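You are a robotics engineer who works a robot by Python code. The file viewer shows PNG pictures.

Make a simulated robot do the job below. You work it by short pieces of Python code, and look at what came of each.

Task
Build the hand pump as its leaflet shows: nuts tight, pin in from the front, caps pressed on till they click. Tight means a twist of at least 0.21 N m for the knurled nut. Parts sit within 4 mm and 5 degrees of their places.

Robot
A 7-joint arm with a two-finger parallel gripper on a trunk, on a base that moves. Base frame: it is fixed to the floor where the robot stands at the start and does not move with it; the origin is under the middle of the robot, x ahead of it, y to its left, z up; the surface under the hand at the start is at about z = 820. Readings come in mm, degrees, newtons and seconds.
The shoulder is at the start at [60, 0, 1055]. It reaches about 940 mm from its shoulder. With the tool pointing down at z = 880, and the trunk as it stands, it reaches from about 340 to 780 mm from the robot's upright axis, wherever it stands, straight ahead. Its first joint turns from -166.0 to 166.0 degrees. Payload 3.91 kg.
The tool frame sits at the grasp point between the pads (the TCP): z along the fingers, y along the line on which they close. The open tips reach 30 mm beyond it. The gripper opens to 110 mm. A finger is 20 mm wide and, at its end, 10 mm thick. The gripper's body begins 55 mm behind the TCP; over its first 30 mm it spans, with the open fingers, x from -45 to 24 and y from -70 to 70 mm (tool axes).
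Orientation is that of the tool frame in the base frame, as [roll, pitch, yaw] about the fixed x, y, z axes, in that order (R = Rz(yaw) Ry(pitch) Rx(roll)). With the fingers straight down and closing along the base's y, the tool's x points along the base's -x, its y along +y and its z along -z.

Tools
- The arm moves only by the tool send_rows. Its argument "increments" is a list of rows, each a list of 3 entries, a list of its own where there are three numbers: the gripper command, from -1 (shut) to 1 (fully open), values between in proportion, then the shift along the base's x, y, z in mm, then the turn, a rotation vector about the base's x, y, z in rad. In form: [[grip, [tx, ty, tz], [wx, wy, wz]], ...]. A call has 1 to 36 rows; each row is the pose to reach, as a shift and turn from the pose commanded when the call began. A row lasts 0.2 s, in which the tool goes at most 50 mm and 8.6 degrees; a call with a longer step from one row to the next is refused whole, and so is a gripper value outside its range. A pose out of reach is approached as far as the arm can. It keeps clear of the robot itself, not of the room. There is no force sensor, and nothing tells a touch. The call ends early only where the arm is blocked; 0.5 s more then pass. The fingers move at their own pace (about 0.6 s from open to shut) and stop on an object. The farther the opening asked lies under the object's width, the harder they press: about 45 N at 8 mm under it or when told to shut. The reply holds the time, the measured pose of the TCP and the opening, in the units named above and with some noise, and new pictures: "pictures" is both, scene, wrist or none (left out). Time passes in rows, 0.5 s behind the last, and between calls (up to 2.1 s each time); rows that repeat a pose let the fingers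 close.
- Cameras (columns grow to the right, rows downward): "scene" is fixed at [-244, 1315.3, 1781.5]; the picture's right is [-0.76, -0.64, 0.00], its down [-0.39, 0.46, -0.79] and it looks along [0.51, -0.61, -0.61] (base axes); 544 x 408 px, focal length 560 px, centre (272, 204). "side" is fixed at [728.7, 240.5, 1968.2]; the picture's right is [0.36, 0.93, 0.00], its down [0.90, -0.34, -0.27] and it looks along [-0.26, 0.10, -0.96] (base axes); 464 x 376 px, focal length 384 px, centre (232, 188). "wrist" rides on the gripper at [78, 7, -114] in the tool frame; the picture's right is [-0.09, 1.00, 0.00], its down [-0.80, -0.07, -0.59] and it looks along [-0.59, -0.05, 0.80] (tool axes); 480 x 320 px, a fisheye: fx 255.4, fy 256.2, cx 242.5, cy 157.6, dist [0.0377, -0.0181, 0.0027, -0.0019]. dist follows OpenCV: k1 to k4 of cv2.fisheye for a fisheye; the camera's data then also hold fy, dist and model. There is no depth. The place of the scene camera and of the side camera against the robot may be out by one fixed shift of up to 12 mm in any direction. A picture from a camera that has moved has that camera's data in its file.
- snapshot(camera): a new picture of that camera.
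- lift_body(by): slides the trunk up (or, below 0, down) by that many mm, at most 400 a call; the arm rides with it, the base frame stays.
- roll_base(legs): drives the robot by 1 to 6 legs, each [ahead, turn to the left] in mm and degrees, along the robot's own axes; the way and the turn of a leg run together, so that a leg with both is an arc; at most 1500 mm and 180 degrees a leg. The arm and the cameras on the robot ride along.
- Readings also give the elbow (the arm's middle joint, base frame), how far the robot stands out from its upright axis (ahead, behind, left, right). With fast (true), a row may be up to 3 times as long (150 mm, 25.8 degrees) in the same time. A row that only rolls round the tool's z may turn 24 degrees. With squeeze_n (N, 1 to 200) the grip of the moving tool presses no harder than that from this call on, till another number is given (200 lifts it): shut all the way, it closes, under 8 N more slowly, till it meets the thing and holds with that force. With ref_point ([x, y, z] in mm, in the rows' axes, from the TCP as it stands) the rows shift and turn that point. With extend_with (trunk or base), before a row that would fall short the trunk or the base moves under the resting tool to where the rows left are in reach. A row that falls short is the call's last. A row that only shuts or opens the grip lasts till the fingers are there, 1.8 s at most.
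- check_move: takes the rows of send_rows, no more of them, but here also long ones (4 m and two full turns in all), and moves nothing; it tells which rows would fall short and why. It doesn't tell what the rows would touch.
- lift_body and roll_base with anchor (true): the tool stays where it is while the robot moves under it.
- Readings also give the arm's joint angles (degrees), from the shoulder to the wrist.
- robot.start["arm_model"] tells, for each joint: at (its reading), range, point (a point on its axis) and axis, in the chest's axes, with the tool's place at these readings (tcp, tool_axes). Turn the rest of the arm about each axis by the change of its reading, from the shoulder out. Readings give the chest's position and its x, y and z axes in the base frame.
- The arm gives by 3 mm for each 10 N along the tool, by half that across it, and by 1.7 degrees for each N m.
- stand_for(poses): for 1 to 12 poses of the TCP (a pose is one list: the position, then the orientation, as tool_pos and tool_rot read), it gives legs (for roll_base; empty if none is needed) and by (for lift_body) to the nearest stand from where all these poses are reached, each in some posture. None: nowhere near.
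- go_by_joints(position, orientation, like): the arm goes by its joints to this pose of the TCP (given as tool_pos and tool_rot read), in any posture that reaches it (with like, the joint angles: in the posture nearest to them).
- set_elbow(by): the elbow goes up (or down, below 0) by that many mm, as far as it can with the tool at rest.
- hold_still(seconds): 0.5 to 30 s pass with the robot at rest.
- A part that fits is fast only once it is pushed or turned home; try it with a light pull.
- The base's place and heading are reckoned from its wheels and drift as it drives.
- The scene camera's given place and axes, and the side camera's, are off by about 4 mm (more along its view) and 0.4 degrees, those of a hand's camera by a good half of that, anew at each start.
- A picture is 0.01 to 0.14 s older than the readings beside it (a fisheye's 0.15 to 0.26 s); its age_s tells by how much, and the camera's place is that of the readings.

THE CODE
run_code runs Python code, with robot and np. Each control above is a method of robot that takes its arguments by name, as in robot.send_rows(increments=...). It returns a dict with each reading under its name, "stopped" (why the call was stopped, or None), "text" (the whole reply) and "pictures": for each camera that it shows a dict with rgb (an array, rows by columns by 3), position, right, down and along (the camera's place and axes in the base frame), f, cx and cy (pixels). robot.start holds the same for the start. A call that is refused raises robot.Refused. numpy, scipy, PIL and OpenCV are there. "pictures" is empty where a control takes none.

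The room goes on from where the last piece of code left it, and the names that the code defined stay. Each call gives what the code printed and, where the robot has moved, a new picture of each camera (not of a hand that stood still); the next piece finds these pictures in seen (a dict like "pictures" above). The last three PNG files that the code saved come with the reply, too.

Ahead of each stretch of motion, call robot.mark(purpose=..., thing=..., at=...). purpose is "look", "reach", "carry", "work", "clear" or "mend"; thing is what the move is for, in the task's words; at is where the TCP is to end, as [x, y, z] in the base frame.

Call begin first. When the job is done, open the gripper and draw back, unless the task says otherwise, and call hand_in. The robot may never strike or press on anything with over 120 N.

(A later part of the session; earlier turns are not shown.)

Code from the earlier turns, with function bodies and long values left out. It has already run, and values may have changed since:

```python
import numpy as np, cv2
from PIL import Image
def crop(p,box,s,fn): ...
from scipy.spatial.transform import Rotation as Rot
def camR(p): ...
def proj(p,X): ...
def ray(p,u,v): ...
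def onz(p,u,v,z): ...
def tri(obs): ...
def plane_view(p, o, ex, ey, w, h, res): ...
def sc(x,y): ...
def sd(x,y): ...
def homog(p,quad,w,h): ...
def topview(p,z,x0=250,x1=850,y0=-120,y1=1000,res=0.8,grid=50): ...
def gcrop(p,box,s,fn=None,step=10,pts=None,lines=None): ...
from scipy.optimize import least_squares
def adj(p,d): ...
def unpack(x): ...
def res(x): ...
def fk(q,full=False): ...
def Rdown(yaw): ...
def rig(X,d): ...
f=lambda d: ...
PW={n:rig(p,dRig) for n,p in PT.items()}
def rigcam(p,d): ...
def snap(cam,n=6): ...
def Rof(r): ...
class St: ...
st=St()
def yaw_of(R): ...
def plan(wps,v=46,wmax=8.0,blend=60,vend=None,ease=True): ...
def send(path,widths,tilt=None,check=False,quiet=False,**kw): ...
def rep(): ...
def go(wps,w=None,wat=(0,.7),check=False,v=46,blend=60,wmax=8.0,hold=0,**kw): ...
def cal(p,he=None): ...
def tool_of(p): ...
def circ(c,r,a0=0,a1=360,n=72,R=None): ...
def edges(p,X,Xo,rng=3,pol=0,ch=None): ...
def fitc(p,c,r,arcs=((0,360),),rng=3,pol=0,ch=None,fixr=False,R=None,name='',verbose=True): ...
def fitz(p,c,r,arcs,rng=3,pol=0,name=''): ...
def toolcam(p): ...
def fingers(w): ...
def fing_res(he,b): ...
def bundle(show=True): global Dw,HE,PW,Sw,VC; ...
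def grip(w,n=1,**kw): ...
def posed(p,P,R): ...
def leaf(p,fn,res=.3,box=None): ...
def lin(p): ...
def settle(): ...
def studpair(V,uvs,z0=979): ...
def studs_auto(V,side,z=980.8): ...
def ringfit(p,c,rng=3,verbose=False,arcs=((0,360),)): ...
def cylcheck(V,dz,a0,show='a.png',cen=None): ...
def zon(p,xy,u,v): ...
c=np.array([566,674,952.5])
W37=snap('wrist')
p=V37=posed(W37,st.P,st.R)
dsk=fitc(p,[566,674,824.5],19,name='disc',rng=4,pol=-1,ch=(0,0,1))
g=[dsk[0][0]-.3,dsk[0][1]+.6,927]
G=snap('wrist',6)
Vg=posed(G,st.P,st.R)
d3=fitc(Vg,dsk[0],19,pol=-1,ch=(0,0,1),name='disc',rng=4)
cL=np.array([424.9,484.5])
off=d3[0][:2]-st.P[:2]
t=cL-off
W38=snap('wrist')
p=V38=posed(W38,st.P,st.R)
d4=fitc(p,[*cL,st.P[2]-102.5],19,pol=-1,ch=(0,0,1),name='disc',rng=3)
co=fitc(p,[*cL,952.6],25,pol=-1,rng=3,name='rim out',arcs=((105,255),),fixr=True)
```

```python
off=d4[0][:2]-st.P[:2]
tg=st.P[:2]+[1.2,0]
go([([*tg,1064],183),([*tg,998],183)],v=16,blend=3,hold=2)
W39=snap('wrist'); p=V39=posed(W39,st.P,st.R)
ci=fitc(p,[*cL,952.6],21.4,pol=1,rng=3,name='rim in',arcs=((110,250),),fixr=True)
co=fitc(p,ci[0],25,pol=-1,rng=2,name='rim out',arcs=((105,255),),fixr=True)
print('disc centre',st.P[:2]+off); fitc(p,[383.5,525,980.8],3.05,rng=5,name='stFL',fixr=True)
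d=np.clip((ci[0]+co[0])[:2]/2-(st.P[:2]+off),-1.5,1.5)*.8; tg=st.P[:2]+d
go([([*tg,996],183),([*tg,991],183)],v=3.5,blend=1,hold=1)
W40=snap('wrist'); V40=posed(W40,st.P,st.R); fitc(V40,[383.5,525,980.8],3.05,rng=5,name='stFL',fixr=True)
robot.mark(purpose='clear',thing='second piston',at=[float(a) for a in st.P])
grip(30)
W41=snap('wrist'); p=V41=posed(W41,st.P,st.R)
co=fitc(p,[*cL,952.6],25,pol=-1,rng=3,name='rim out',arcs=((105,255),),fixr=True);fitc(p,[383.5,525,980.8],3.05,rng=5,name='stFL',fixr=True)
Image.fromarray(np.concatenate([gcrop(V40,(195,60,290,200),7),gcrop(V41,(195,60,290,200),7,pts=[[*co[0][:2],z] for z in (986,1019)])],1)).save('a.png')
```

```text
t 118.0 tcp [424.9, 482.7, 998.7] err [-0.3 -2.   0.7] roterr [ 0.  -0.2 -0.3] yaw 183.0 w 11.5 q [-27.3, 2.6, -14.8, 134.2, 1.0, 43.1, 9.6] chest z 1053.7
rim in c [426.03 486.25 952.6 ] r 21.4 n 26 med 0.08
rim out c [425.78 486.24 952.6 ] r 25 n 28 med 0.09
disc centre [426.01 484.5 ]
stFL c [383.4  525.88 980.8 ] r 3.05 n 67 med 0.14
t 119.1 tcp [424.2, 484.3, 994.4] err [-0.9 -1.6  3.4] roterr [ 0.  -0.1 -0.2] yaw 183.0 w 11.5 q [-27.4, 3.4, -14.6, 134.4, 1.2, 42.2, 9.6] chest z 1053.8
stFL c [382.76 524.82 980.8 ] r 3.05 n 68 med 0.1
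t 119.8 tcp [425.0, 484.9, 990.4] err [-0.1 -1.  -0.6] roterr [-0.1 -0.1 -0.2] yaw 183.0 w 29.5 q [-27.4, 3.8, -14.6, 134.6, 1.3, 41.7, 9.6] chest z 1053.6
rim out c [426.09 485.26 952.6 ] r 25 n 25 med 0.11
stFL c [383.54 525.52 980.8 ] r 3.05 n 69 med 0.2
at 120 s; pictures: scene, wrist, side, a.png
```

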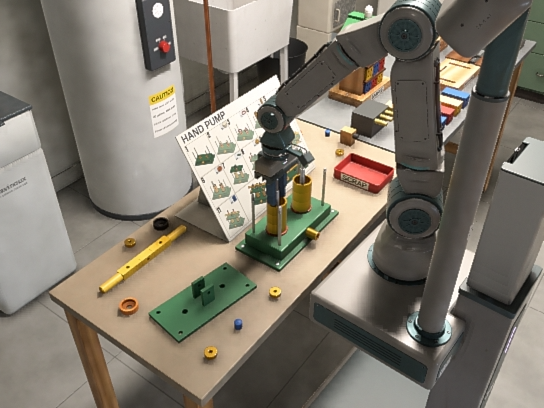

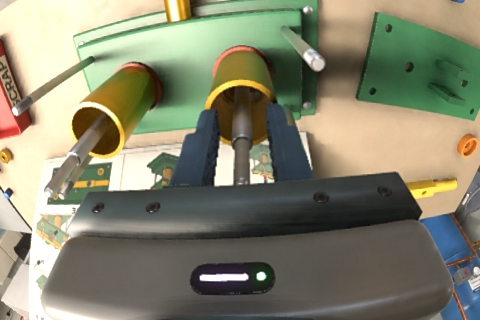

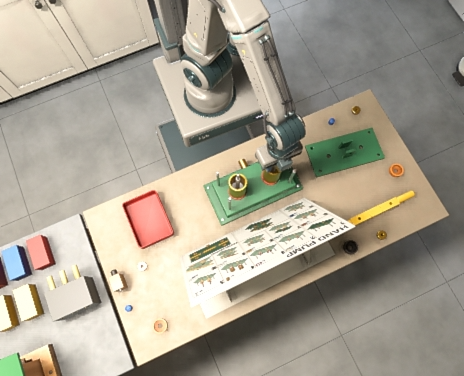

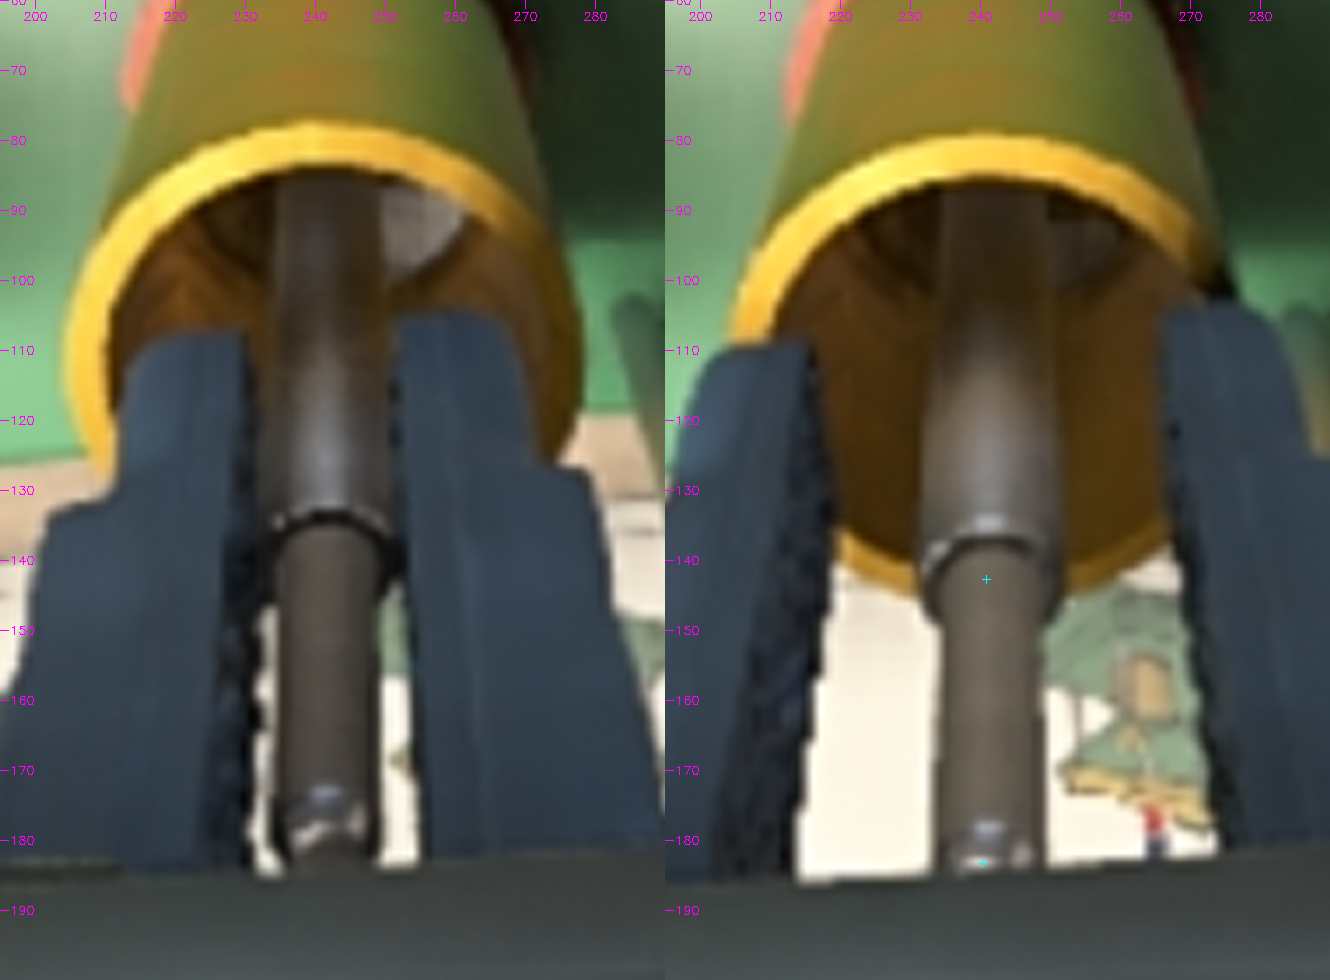

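```python
c=np.array([542.5,867.5,832.3])
robot.mark(purpose='reach',thing='orange cup',at=[542.5,867.5,895])
go([([*st.P[:2],1078],183),([480,650,1060],183),([c[0],c[1],965],183),([c[0],c[1],895],183)],w=58,blend=[20,80,50],hold=2,wat=(.3,1))
W42=snap('wrist'); p=V42=posed(W42,st.P,st.R)
ci=fitc(p,c,16.35,pol=1,rng=5,name='in',ch=(1,0,0)); co=fitc(p,ci[0],20.5,rng=2,name='out',pol=-1,ch=(1,0,-1))
gcrop(p,(0,0,480,200),3,'a.png',pts=list(PW.values()),step=20); gcrop(p,(200,50,290,140),10,'b.png',lines=[circ(*ci),circ(*co)]);
```

```text
t 123.2 tcp [543.7, 863.7, 896.2] err [ 1.2 -3.8  1.2] roterr [ 0.  -0.3 -0.4] yaw 183.0 w 57.8 q [-48.1, 50.5, -3.6, 73.9, 3.1, 55.4, 41.9] chest z 1053.7
in c [541.66 870.88 832.3 ] r 16.11 n 72 med 0.08
out c [541.17 870.91 832.3 ] r 20.42 n 63 med 0.1
at 123 s; pictures: scene, wrist, side, a.png, b.png
```

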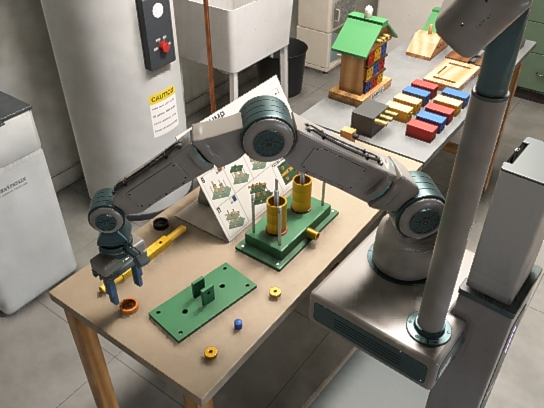

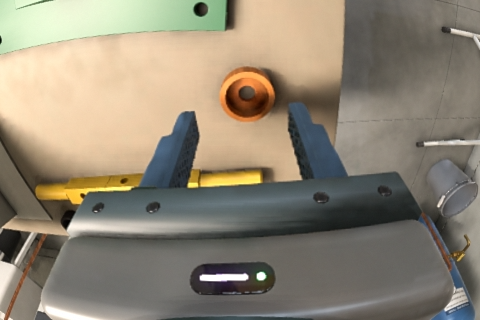

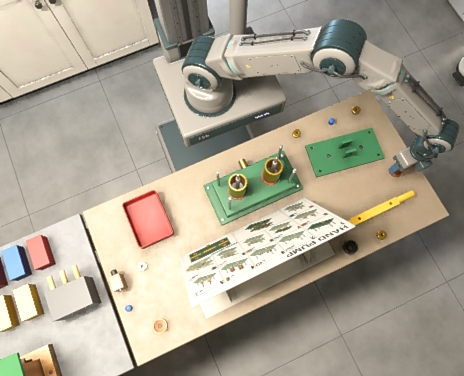

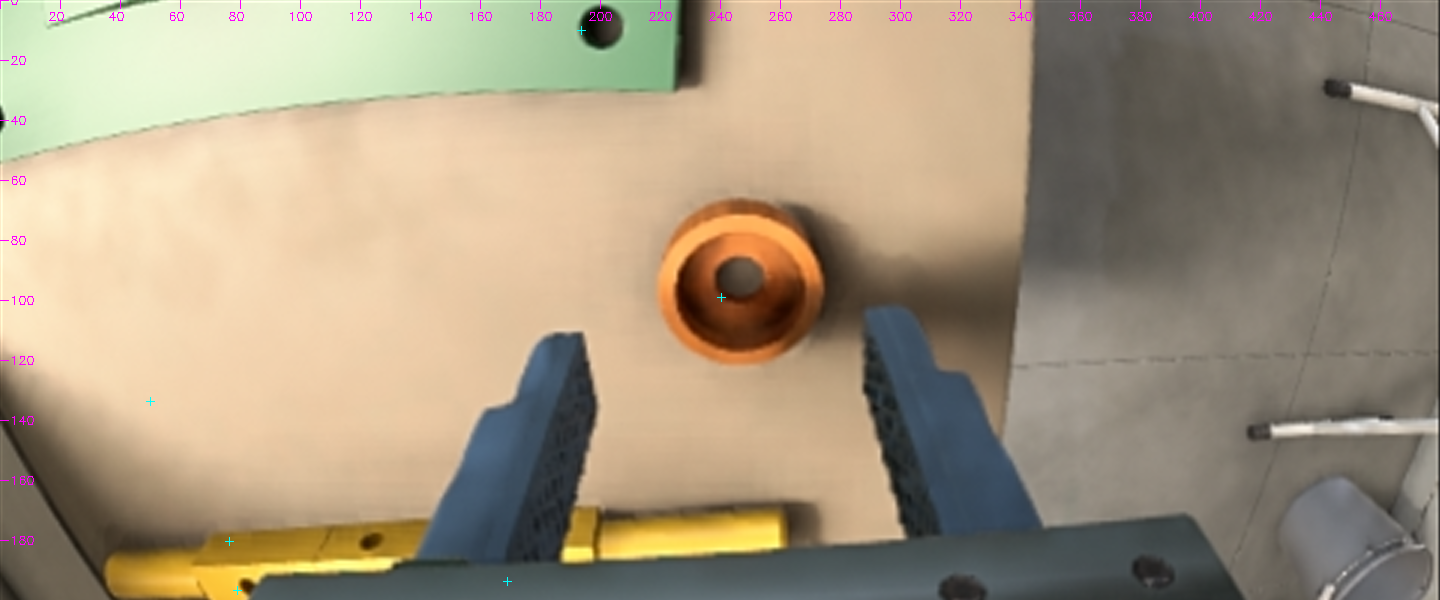

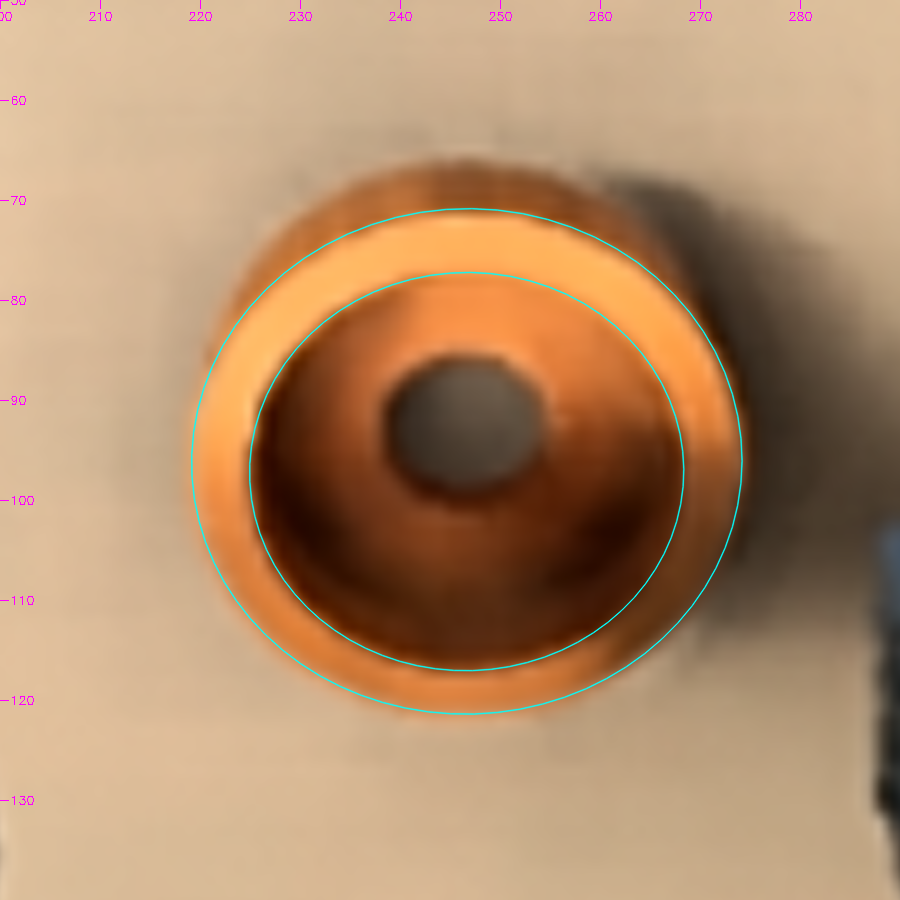

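```python
g=[541.6,870.4,854.5]
robot.mark(purpose='reach',thing='orange cup',at=g)
go([([g[0],g[1],878],None),(g,183)],w=53,v=18,blend=10)
grip(0,squeeze_n=10)
G=snap('wrist',4); Vg=posed(G,st.P,st.R)
ci=fitc(Vg,[*g[:2],832.3],16.2,pol=1,rng=4,name='in',ch=(1,0,0)); co=fitc(Vg,ci[0],20.5,rng=2,name='out',pol=-1,ch=(1,0,-1))
ho=fitc(Vg,[*ci[0][:2],824.3],6.7,pol=1,rng=3,name='hole',ch=(1,0,-1),arcs=((95,270),))
gcrop(Vg,(190,70,300,170),7,'b.png',lines=[circ(*ci),circ(*co),circ(*ho)])
cupoff=ci[0][:2]-st.P[:2]; pL=np.array([426,485.3]); t=pL-cupoff
if 36<st.last['gripper_width']<43:
    robot.mark(purpose='carry',thing='orange cup',at=[float(t[0]),float(t[1]),984])
    go([([*st.P[:2],960],183),([475,650,1080],183),([*t,1090],183),([*t,1062],183)],blend=[50,80,16],hold=3)
    W43=snap('wrist'); p=V43=posed(W43,st.P,st.R)
    co=fitc(p,[*pL,952.6],25,pol=-1,rng=3,name='rim out',arcs=((105,255),),fixr=True)
    ci=fitc(p,[*pL,st.P[2]-22.2],16.2,pol=1,rng=3,name='cup in',ch=(1,0,0))
    gcrop(p,(190,40,300,170),8,'a.png',lines=[circ(*co),circ(*ci),circ([*co[0][:2],987],6),circ([*co[0][:2],1020],3)]);
```

```text
t 124.5 tcp [541.6, 867.9, 854.3] err [ 0.  -2.5 -0.2] roterr [ 0.  -0.3 -0.4] yaw 183.0 w 52.5 q [-48.3, 54.3, -3.4, 73.9, 3.3, 51.7, 42.1] chest z 1053.7
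t 125.7 tcp [541.6, 867.5, 854.8] err [ 0.  -2.9  0.3] roterr [ 0.  -0.3 -0.4] yaw 183.0 w 39.4 q [-48.3, 54.2, -3.4, 73.9, 3.2, 51.7, 42.1] chest z 1053.7
in c [542.19 870.49 832.3 ] r 16.14 n 62 med 0.1
out c [542.04 870.6  832.3 ] r 20.31 n 58 med 0.16
hole c [541.81 870.52 824.3 ] r 6.34 n 35 med 0.06
t 129.2 tcp [423.7, 484.4, 1061.1] err [-1.7 -0.8 -0.9] roterr [ 0.  -0.3 -0.4] yaw 183.0 w 39.4 q [-29.3, -3.9, -15.5, 128.8, -1.4, 54.7, 12.4] chest z 1054.0
rim out c [427.2 486.  952.6] r 25 n 31 med 0.1
cup in c [ 426.02  485.24 1039.8 ] r 16.13 n 65 med 0.11
at 129 s; pictures: scene, wrist, side, b.png, a.png
```

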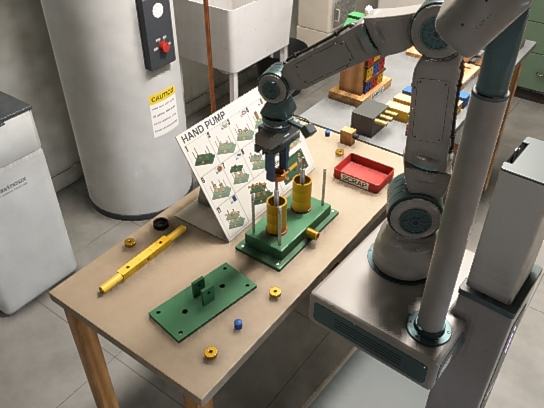

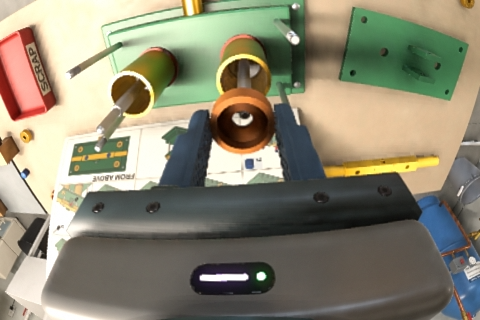

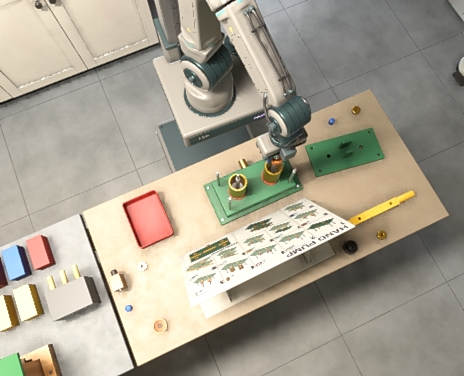

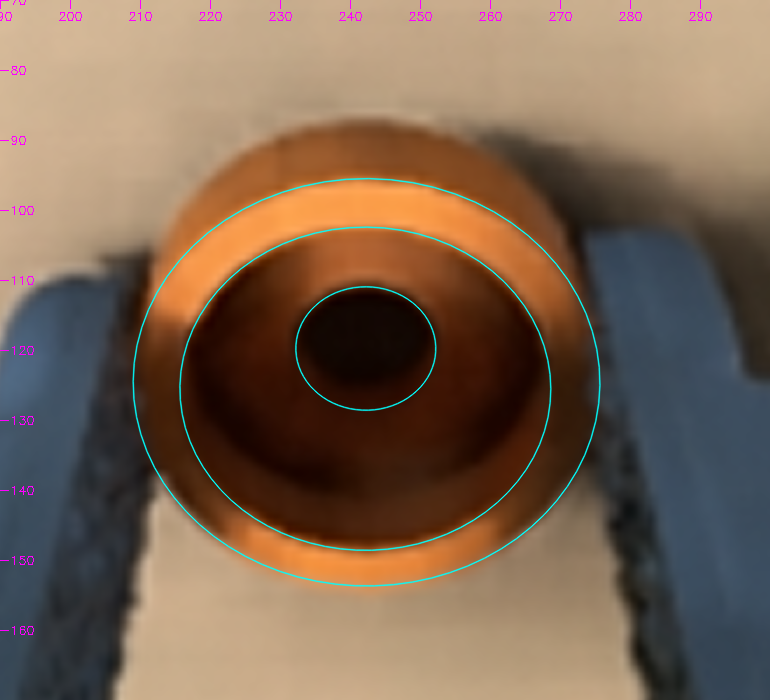

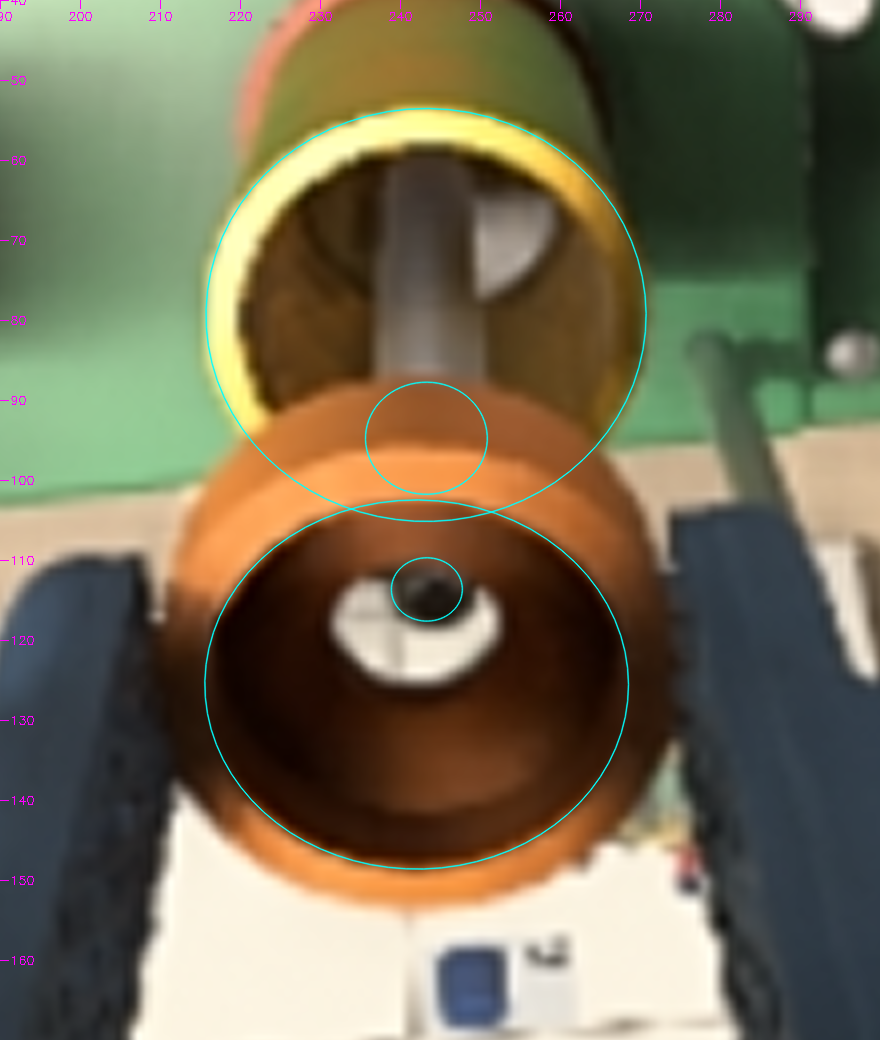

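```python
tg=st.P[:2]+[1.2,0.8]
go([([*tg,1058],183),([*tg,1025.5],183)],v=10,blend=2,hold=3)
W44=snap('wrist'); p=V44=posed(W44,st.P,st.R)
co=fitc(p,[*pL,952.6],25,pol=-1,rng=3,name='rim out',arcs=((105,255),),fixr=True)
ci=fitc(p,[*pL,st.P[2]-22.2],16.2,pol=1,rng=3,name='cup in',ch=(1,0,0))
q=dict(p); q['rgb']=(255*(p['rgb']/255.)**.7).astype(np.uint8)
c=ci[0][:2]
gcrop(q,(200,55,285,165),10,'a.png',lines=[circ(*co),circ([*c,1020],2.5),circ([*c,1018],4),circ([*c,st.P[2]-30.2],6.6)]);
```

```text
t 131.1 tcp [426.8, 485.3, 1025.9] err [ 0.2 -0.7  0.4] roterr [ 0.  -0.3 -0.4] yaw 183.0 w 39.4 q [-28.8, -0.1, -15.6, 131.8, -0.2, 48.0, 11.2] chest z 1054.0
rim out c [425.62 485.26 952.6 ] r 25 n 28 med 0.05
cup in c [ 427.21  486.05 1003.3 ] r 16.12 n 65 med 0.09
at 131 s; pictures: scene, wrist, side, a.png
```

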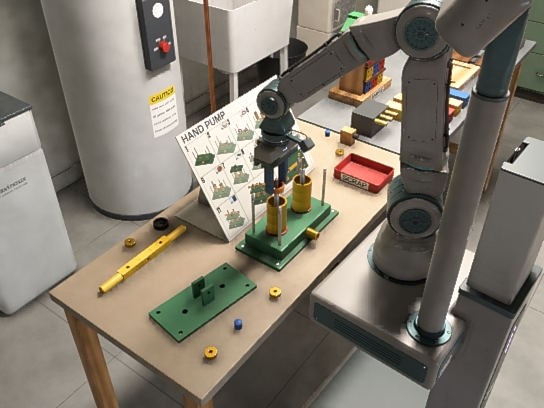

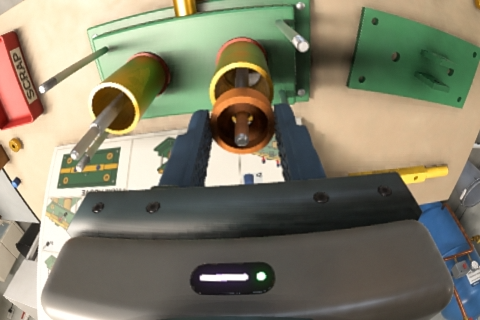

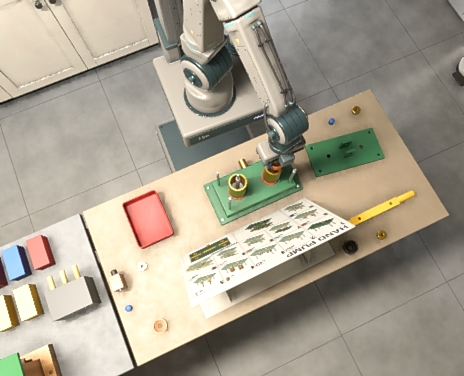

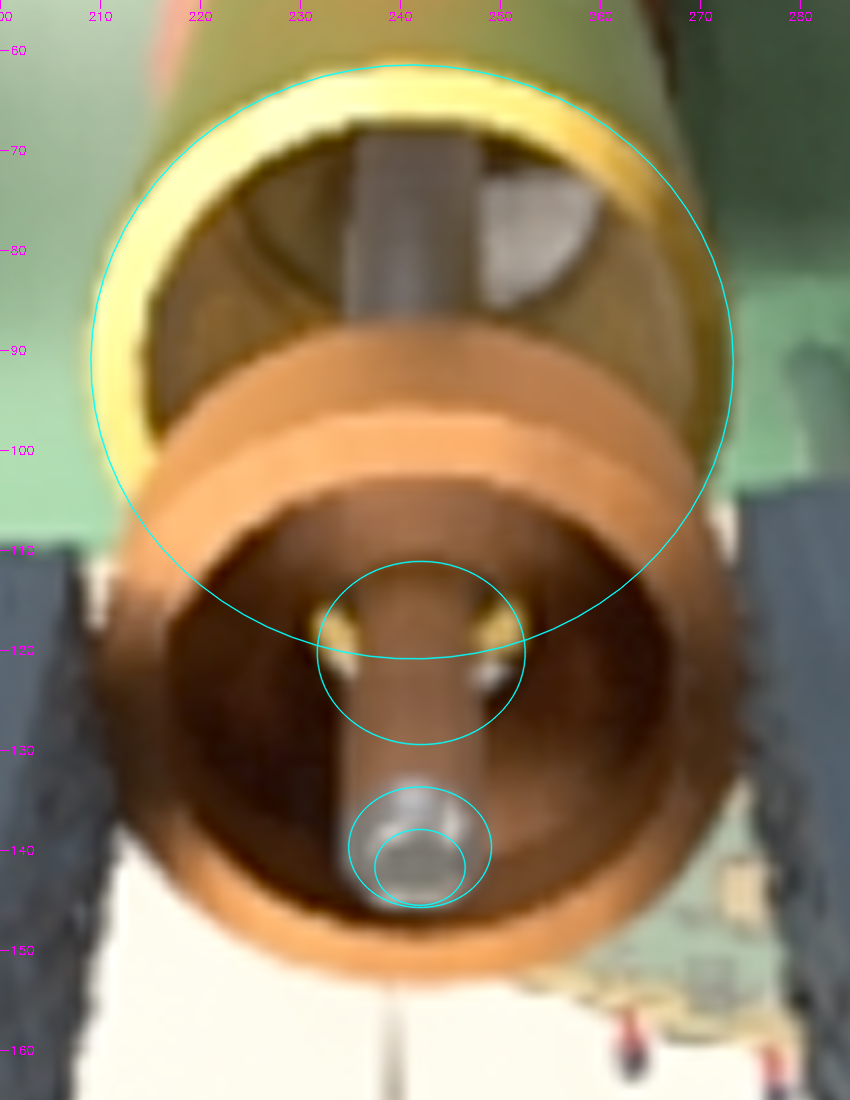

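```python
tg=st.P[:2]+[-0.6,-0.4]
go([([*tg,1023],183),([*tg,1016],183)],v=4,blend=1,quiet=True)
W45=snap('wrist',2); print(st.last['tool_pos'],st.P)
if st.last['tool_pos'][2]-st.P[2]<3:
    go([([*tg,990.5],183)],v=10,hold=2)
W45=snap('wrist'); p=V45=posed(W45,st.P,st.R)
co=fitc(p,[*pL,952.6],25,pol=-1,rng=3,name='rim out',arcs=((105,255),),fixr=True)
ci=fitc(p,[*pL,st.P[2]-22.2],16.2,pol=1,rng=3,name='cup in',ch=(1,0,0))
q=dict(p); q['rgb']=(255*(p['rgb']/255.)**.7).astype(np.uint8)
gcrop(q,(195,65,290,190),9,'a.png',lines=[circ(*co),circ(*ci)]);
```

```text
[425.4, 484.2, 1015.0] [ 426.01  485.61 1016.  ]
t 133.5 tcp [426.3, 483.5, 989.5] err [ 0.3 -2.1 -1. ] roterr [ 0.  -0.3 -0.4] yaw 183.0 w 39.0 q [-28.1, 3.9, -15.6, 134.6, 1.5, 41.4, 9.3] chest z 1054.0
rim out c [425.78 485.18 952.6 ] r 25 n 25 med 0.12
cup in c [427.19 485.52 968.3 ] r 15.34 n 41 med 0.67
at 134 s; pictures: scene, wrist, side, a.png
```

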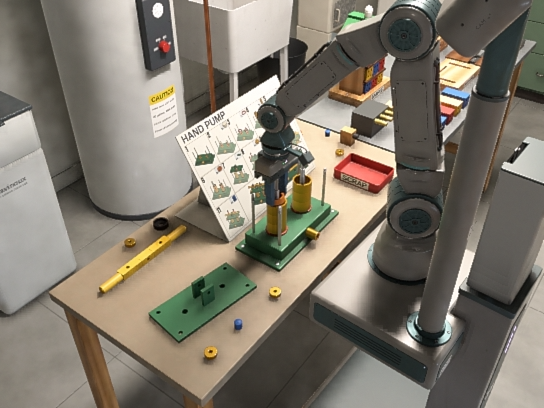

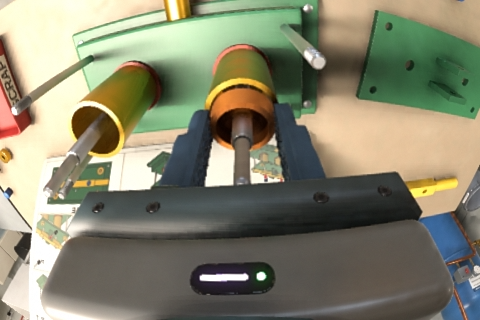

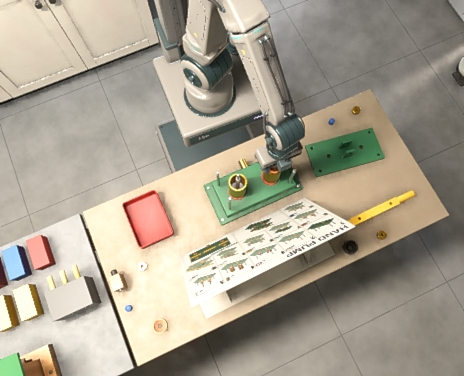

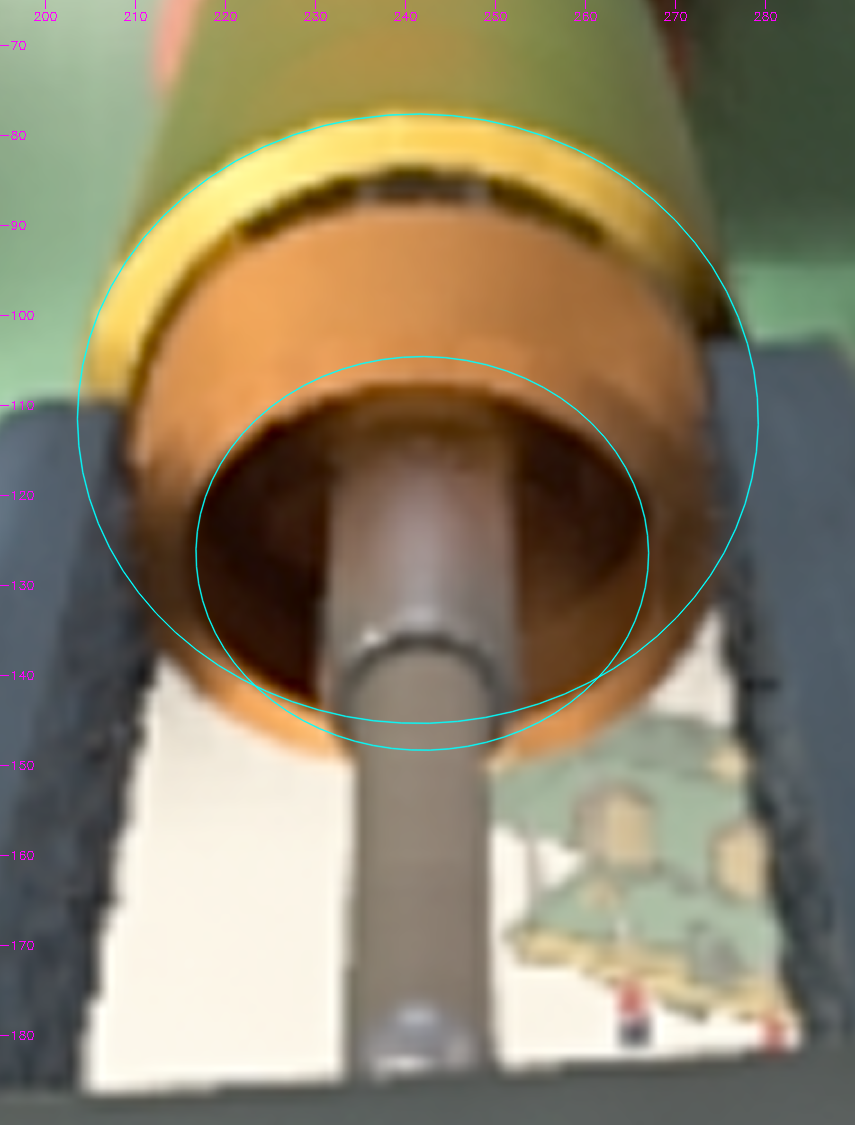

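```python
def fit_model(p,model,x0,sig,rngs=(4,2.5,1.5)):
    """model(x)-> list of (X, Xout, pol, ch)"""
    x=np.array(x0,float)
    for rng in rngs:
        D=[edges(p,X,Xo,rng,pol,ch) for X,Xo,pol,ch in model(x)]
        def f(y):
            return np.r_[np.concatenate([((proj(p,m[0])-E)*N).sum(1)[ok] for m,(E,N,ok) in zip(model(y),D)]),(y-x0)/np.array(sig)*.3]
        s=least_squares(f,x,loss='cauchy',f_scale=.3); x=s.x
    return x,np.median(np.abs(s.fun)),len(s.fun)
def cupmodel(x,piv=None):
    R=Rot.from_euler('zy',[0,x[3]],degrees=True).as_matrix(); c=np.array(x[:3])
    def cc(h,r,a0,a1,pol,ch):
        n=int((a1-a0)/5); return (circ(c+R[:,2]*h,r,a0,a1,n,R),circ(c+R[:,2]*h,r+.5,a0,a1,n,R),pol,ch)
    return [cc(3.9,16.15,110,250,1,(1,0,0)),cc(3.9,20.4,25,60,0,None),cc(3.9,20.4,-60,-25,0,None),cc(-8.1,20.4,140,220,0,None),cc(3.9,16.15,30,55,1,(1,0,0)),cc(3.9,16.15,-55,-30,1,(1,0,0))]
x,m,n=fit_model(V45,cupmodel,[426.6,485.6,st.P[2]-26.1,13],[1,1,.7,10]); print(x,m,n,st.P)
gcrop(q,(195,65,290,170),9,'a.png',lines=[m[0] for m in cupmodel(x)]);
```

```text
[424.31 485.81 968.51  15.31] 0.23751765109231476 71 [426.01 485.61 990.5 ]
at 134 s; pictures: a.png
```

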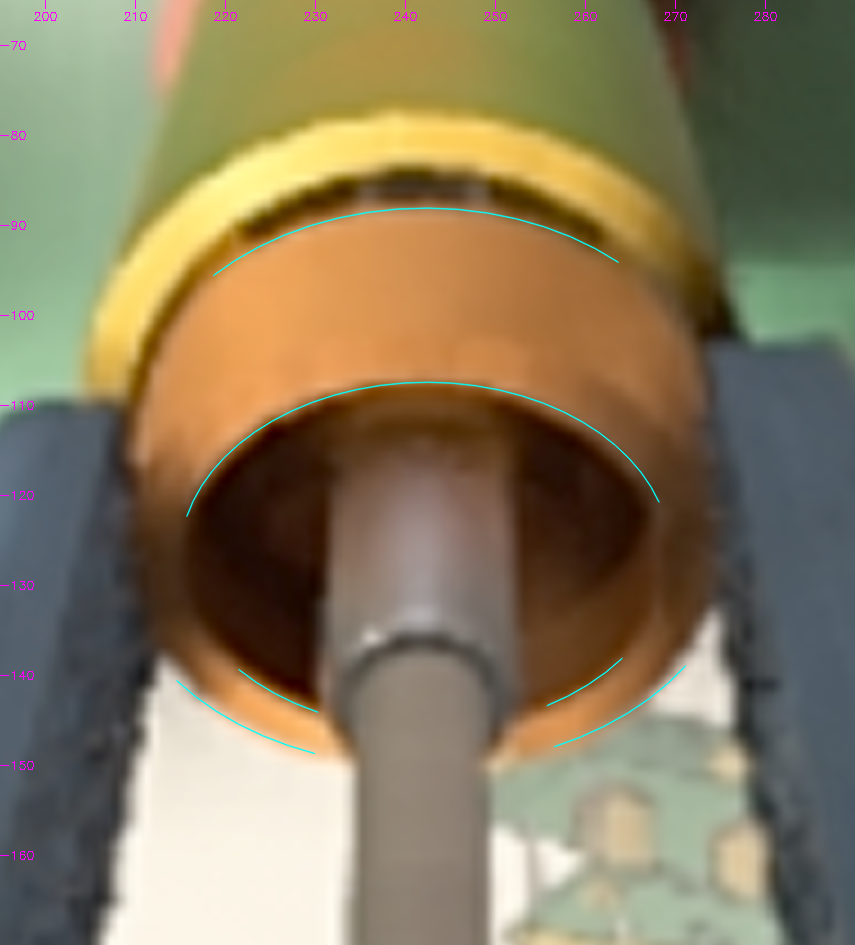

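```python
def cupmodel2(x):
    th=np.radians(x[3]); return cupmodel([x[0]+6.1*np.sin(th),x[1],x[2]+6.1*np.cos(th),x[3]])
ims=[]
for sx in (.15,.6):
    x,m,n=fit_model(V45,cupmodel2,[426.,485.6,st.P[2]-32,12],[sx,1,3,10]); print(x,m,n)
    ims.append(gcrop(q,(200,75,285,160),8,lines=[m[0] for m in cupmodel2(x)]))
Image.fromarray(np.concatenate(ims,1)).save('a.png')
S2=snap('scene'); gcrop(S2,(255,175,300,220),20,'b.png')
x0,m,n=fit_model(V44,cupmodel2,[427.2,486,1025.5-32.2,0],[.5,1,3,10]); print('before',x0,m)
```

```text
[422.68 485.81 962.66  15.33] 0.2443732641104457 71
[422.48 485.87 962.98  15.45] 0.2230730706106664 67
before [425.84 486.09 994.96   2.25] 0.1541046102850916
at 134 s; pictures: a.png, b.png
```

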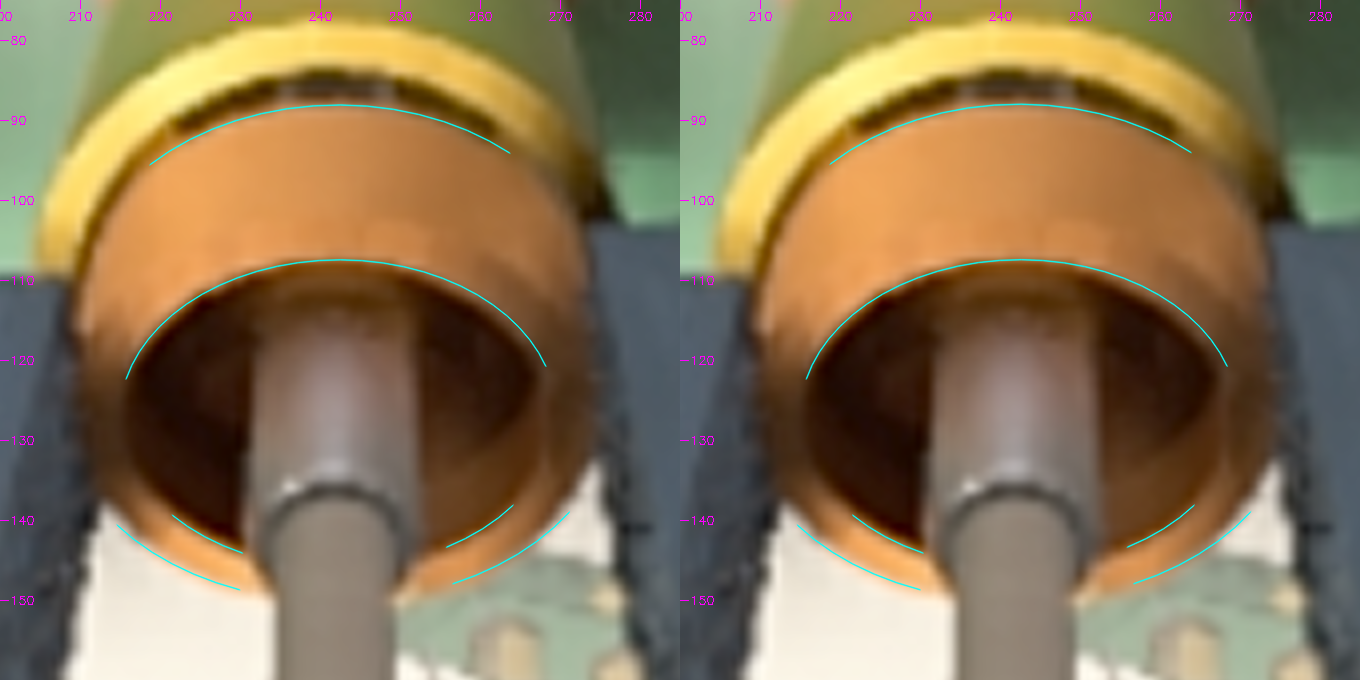

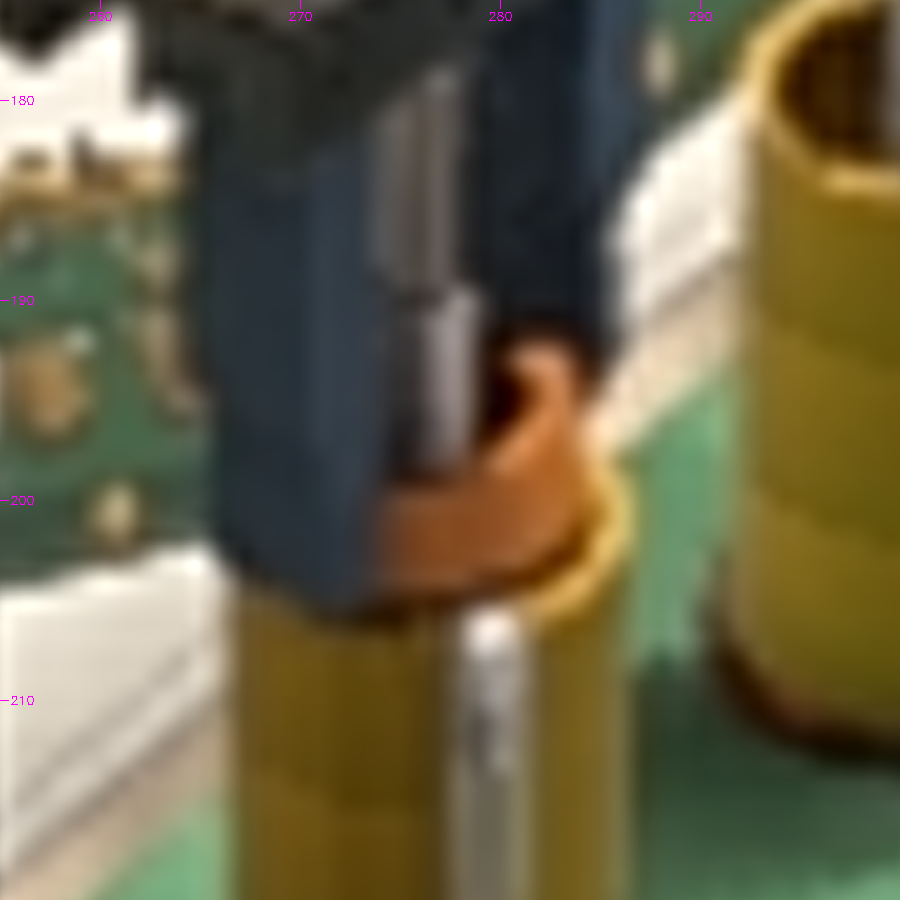

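```python
hole=np.array([425.2,485.5,959.5]); P0=st.P.copy(); path=[];tl=[]
for f_ in (.3,.65,1,1,1):
    rv=np.array([0,np.radians(-13*f_),0]); P=hole+Rot.from_rotvec(rv).as_matrix()@(P0-hole)+np.array([.4,-.3,-2.5])*f_
    path.append(np.r_[P,183]); tl.append(rv)
robot.mark(purpose='mend',thing='orange cup',at=[float(a) for a in P])
send(np.array(path),[0]*5,tilt=tl); TILT=rv
W46=snap('wrist'); p=V46=posed(W46,st.P,st.R)
co=fitc(p,[*pL,952.6],25,pol=-1,rng=3,name='rim out',arcs=((105,255),),fixr=True)
x,m,n=fit_model(p,cupmodel2,[425.6,485.2,957,0],[.5,1,3,10]); print(x,m)
q=dict(p); q['rgb']=(255*(p['rgb']/255.)**.7).astype(np.uint8)
gcrop(q,(195,65,290,190),9,'a.png',lines=[circ(*co)]+[m[0] for m in cupmodel2(x)])
S2=snap('scene'); gcrop(S2,(255,175,300,220),20,'b.png');
```

```text
t 134.6 tcp [418.5, 484.3, 988.0] err [-0.9 -1.   0.6] roterr [ 0.2 -0.5 -0.2] yaw 183.0 w 39.0 q [-29.7, -2.5, -14.0, 143.6, -9.1, 26.1, 21.1] chest z 1054.0
rim out c [429.3  483.54 952.6 ] r 25 n 12 med 0.37
[424.99 485.4  957.19   0.63] 0.1996090104115899
at 135 s; pictures: scene, wrist, side, a.png, b.png
```

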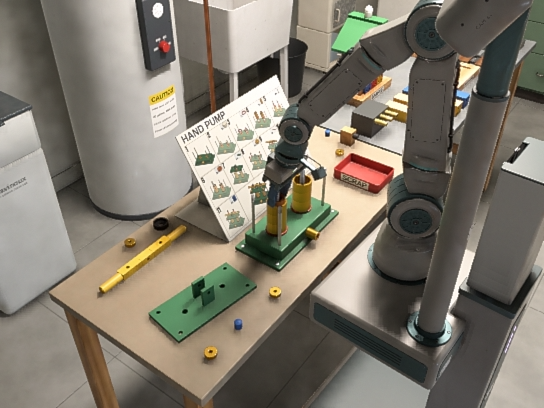

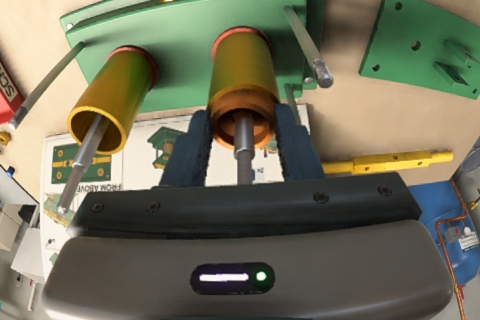

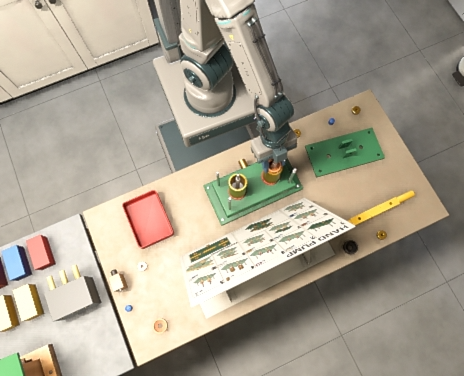

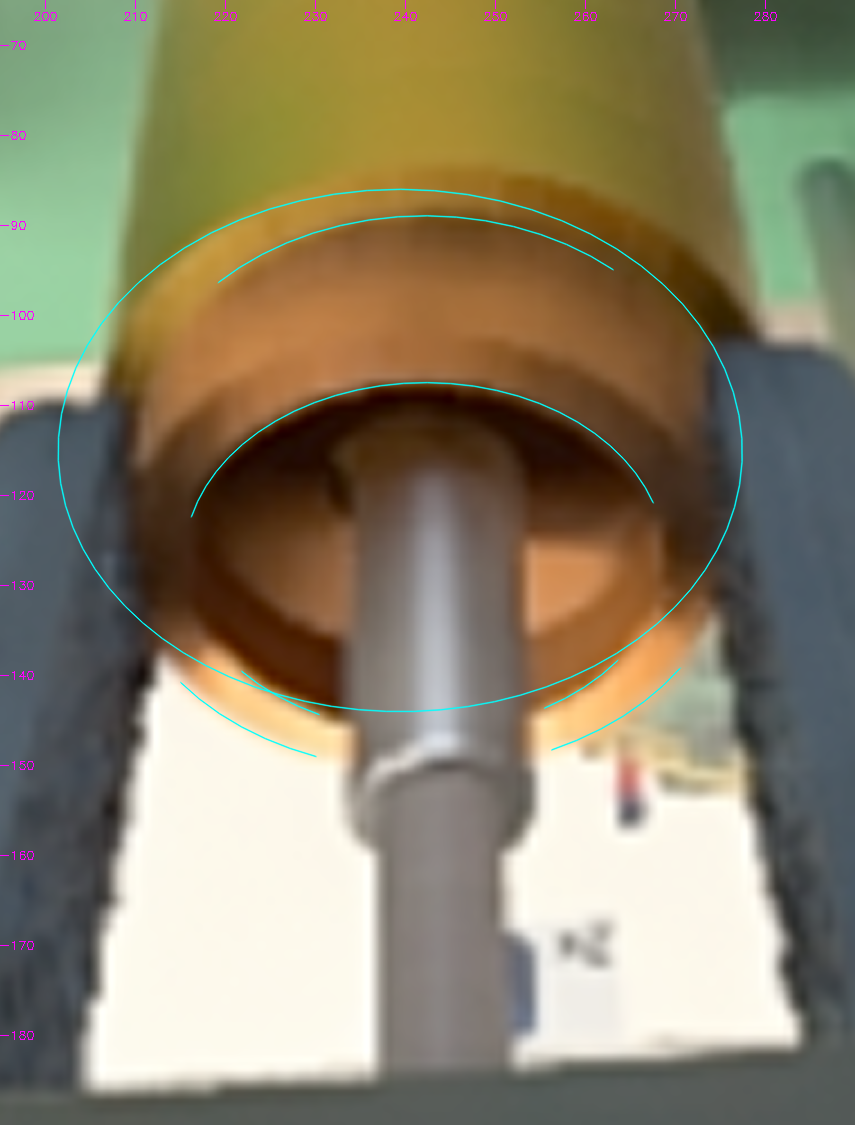

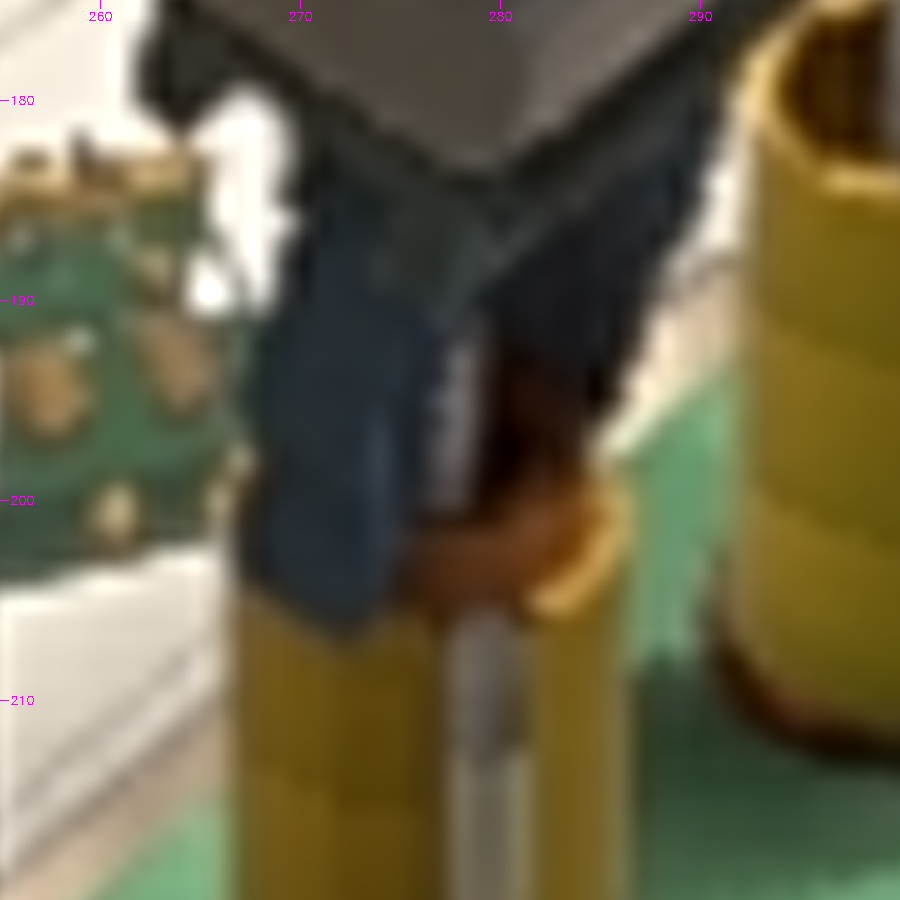

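```python
P=st.P+[0.3,0.9,-2.6]
robot.mark(purpose='carry',thing='orange cup',at=[float(a) for a in P])
send(np.array([np.r_[P,183]]*2),[0,0],tilt=[TILT]*2)
G1=snap('wrist',3)
robot.mark(purpose='clear',thing='orange cup',at=[float(a) for a in P])
send(np.array([np.r_[P,183]]*2),[54,54],tilt=[TILT]*2)
G2=snap('wrist',3)
Image.fromarray(np.concatenate([gcrop(G1,(195,65,290,190),7),gcrop(G2,(195,65,290,190),7)],1)).save('a.png')
```

```text
t 135.1 tcp [418.6, 484.5, 987.8] err [-1.1 -1.7  3. ] roterr [ 0.5 -0.3 -0.3] yaw 183.0 w 39.0 q [-29.7, -2.3, -14.0, 143.5, -8.8, 26.1, 20.9] chest z 1054.1
t 135.9 tcp [418.5, 484.4, 987.5] err [-1.2 -1.8  2.7] roterr [ 0.6 -0.5 -0.4] yaw 183.0 w 54.0 q [-29.7, -2.3, -14.1, 143.6, -8.5, 26.0, 20.5] chest z 1054.0
at 136 s; pictures: scene, wrist, side, a.png
```

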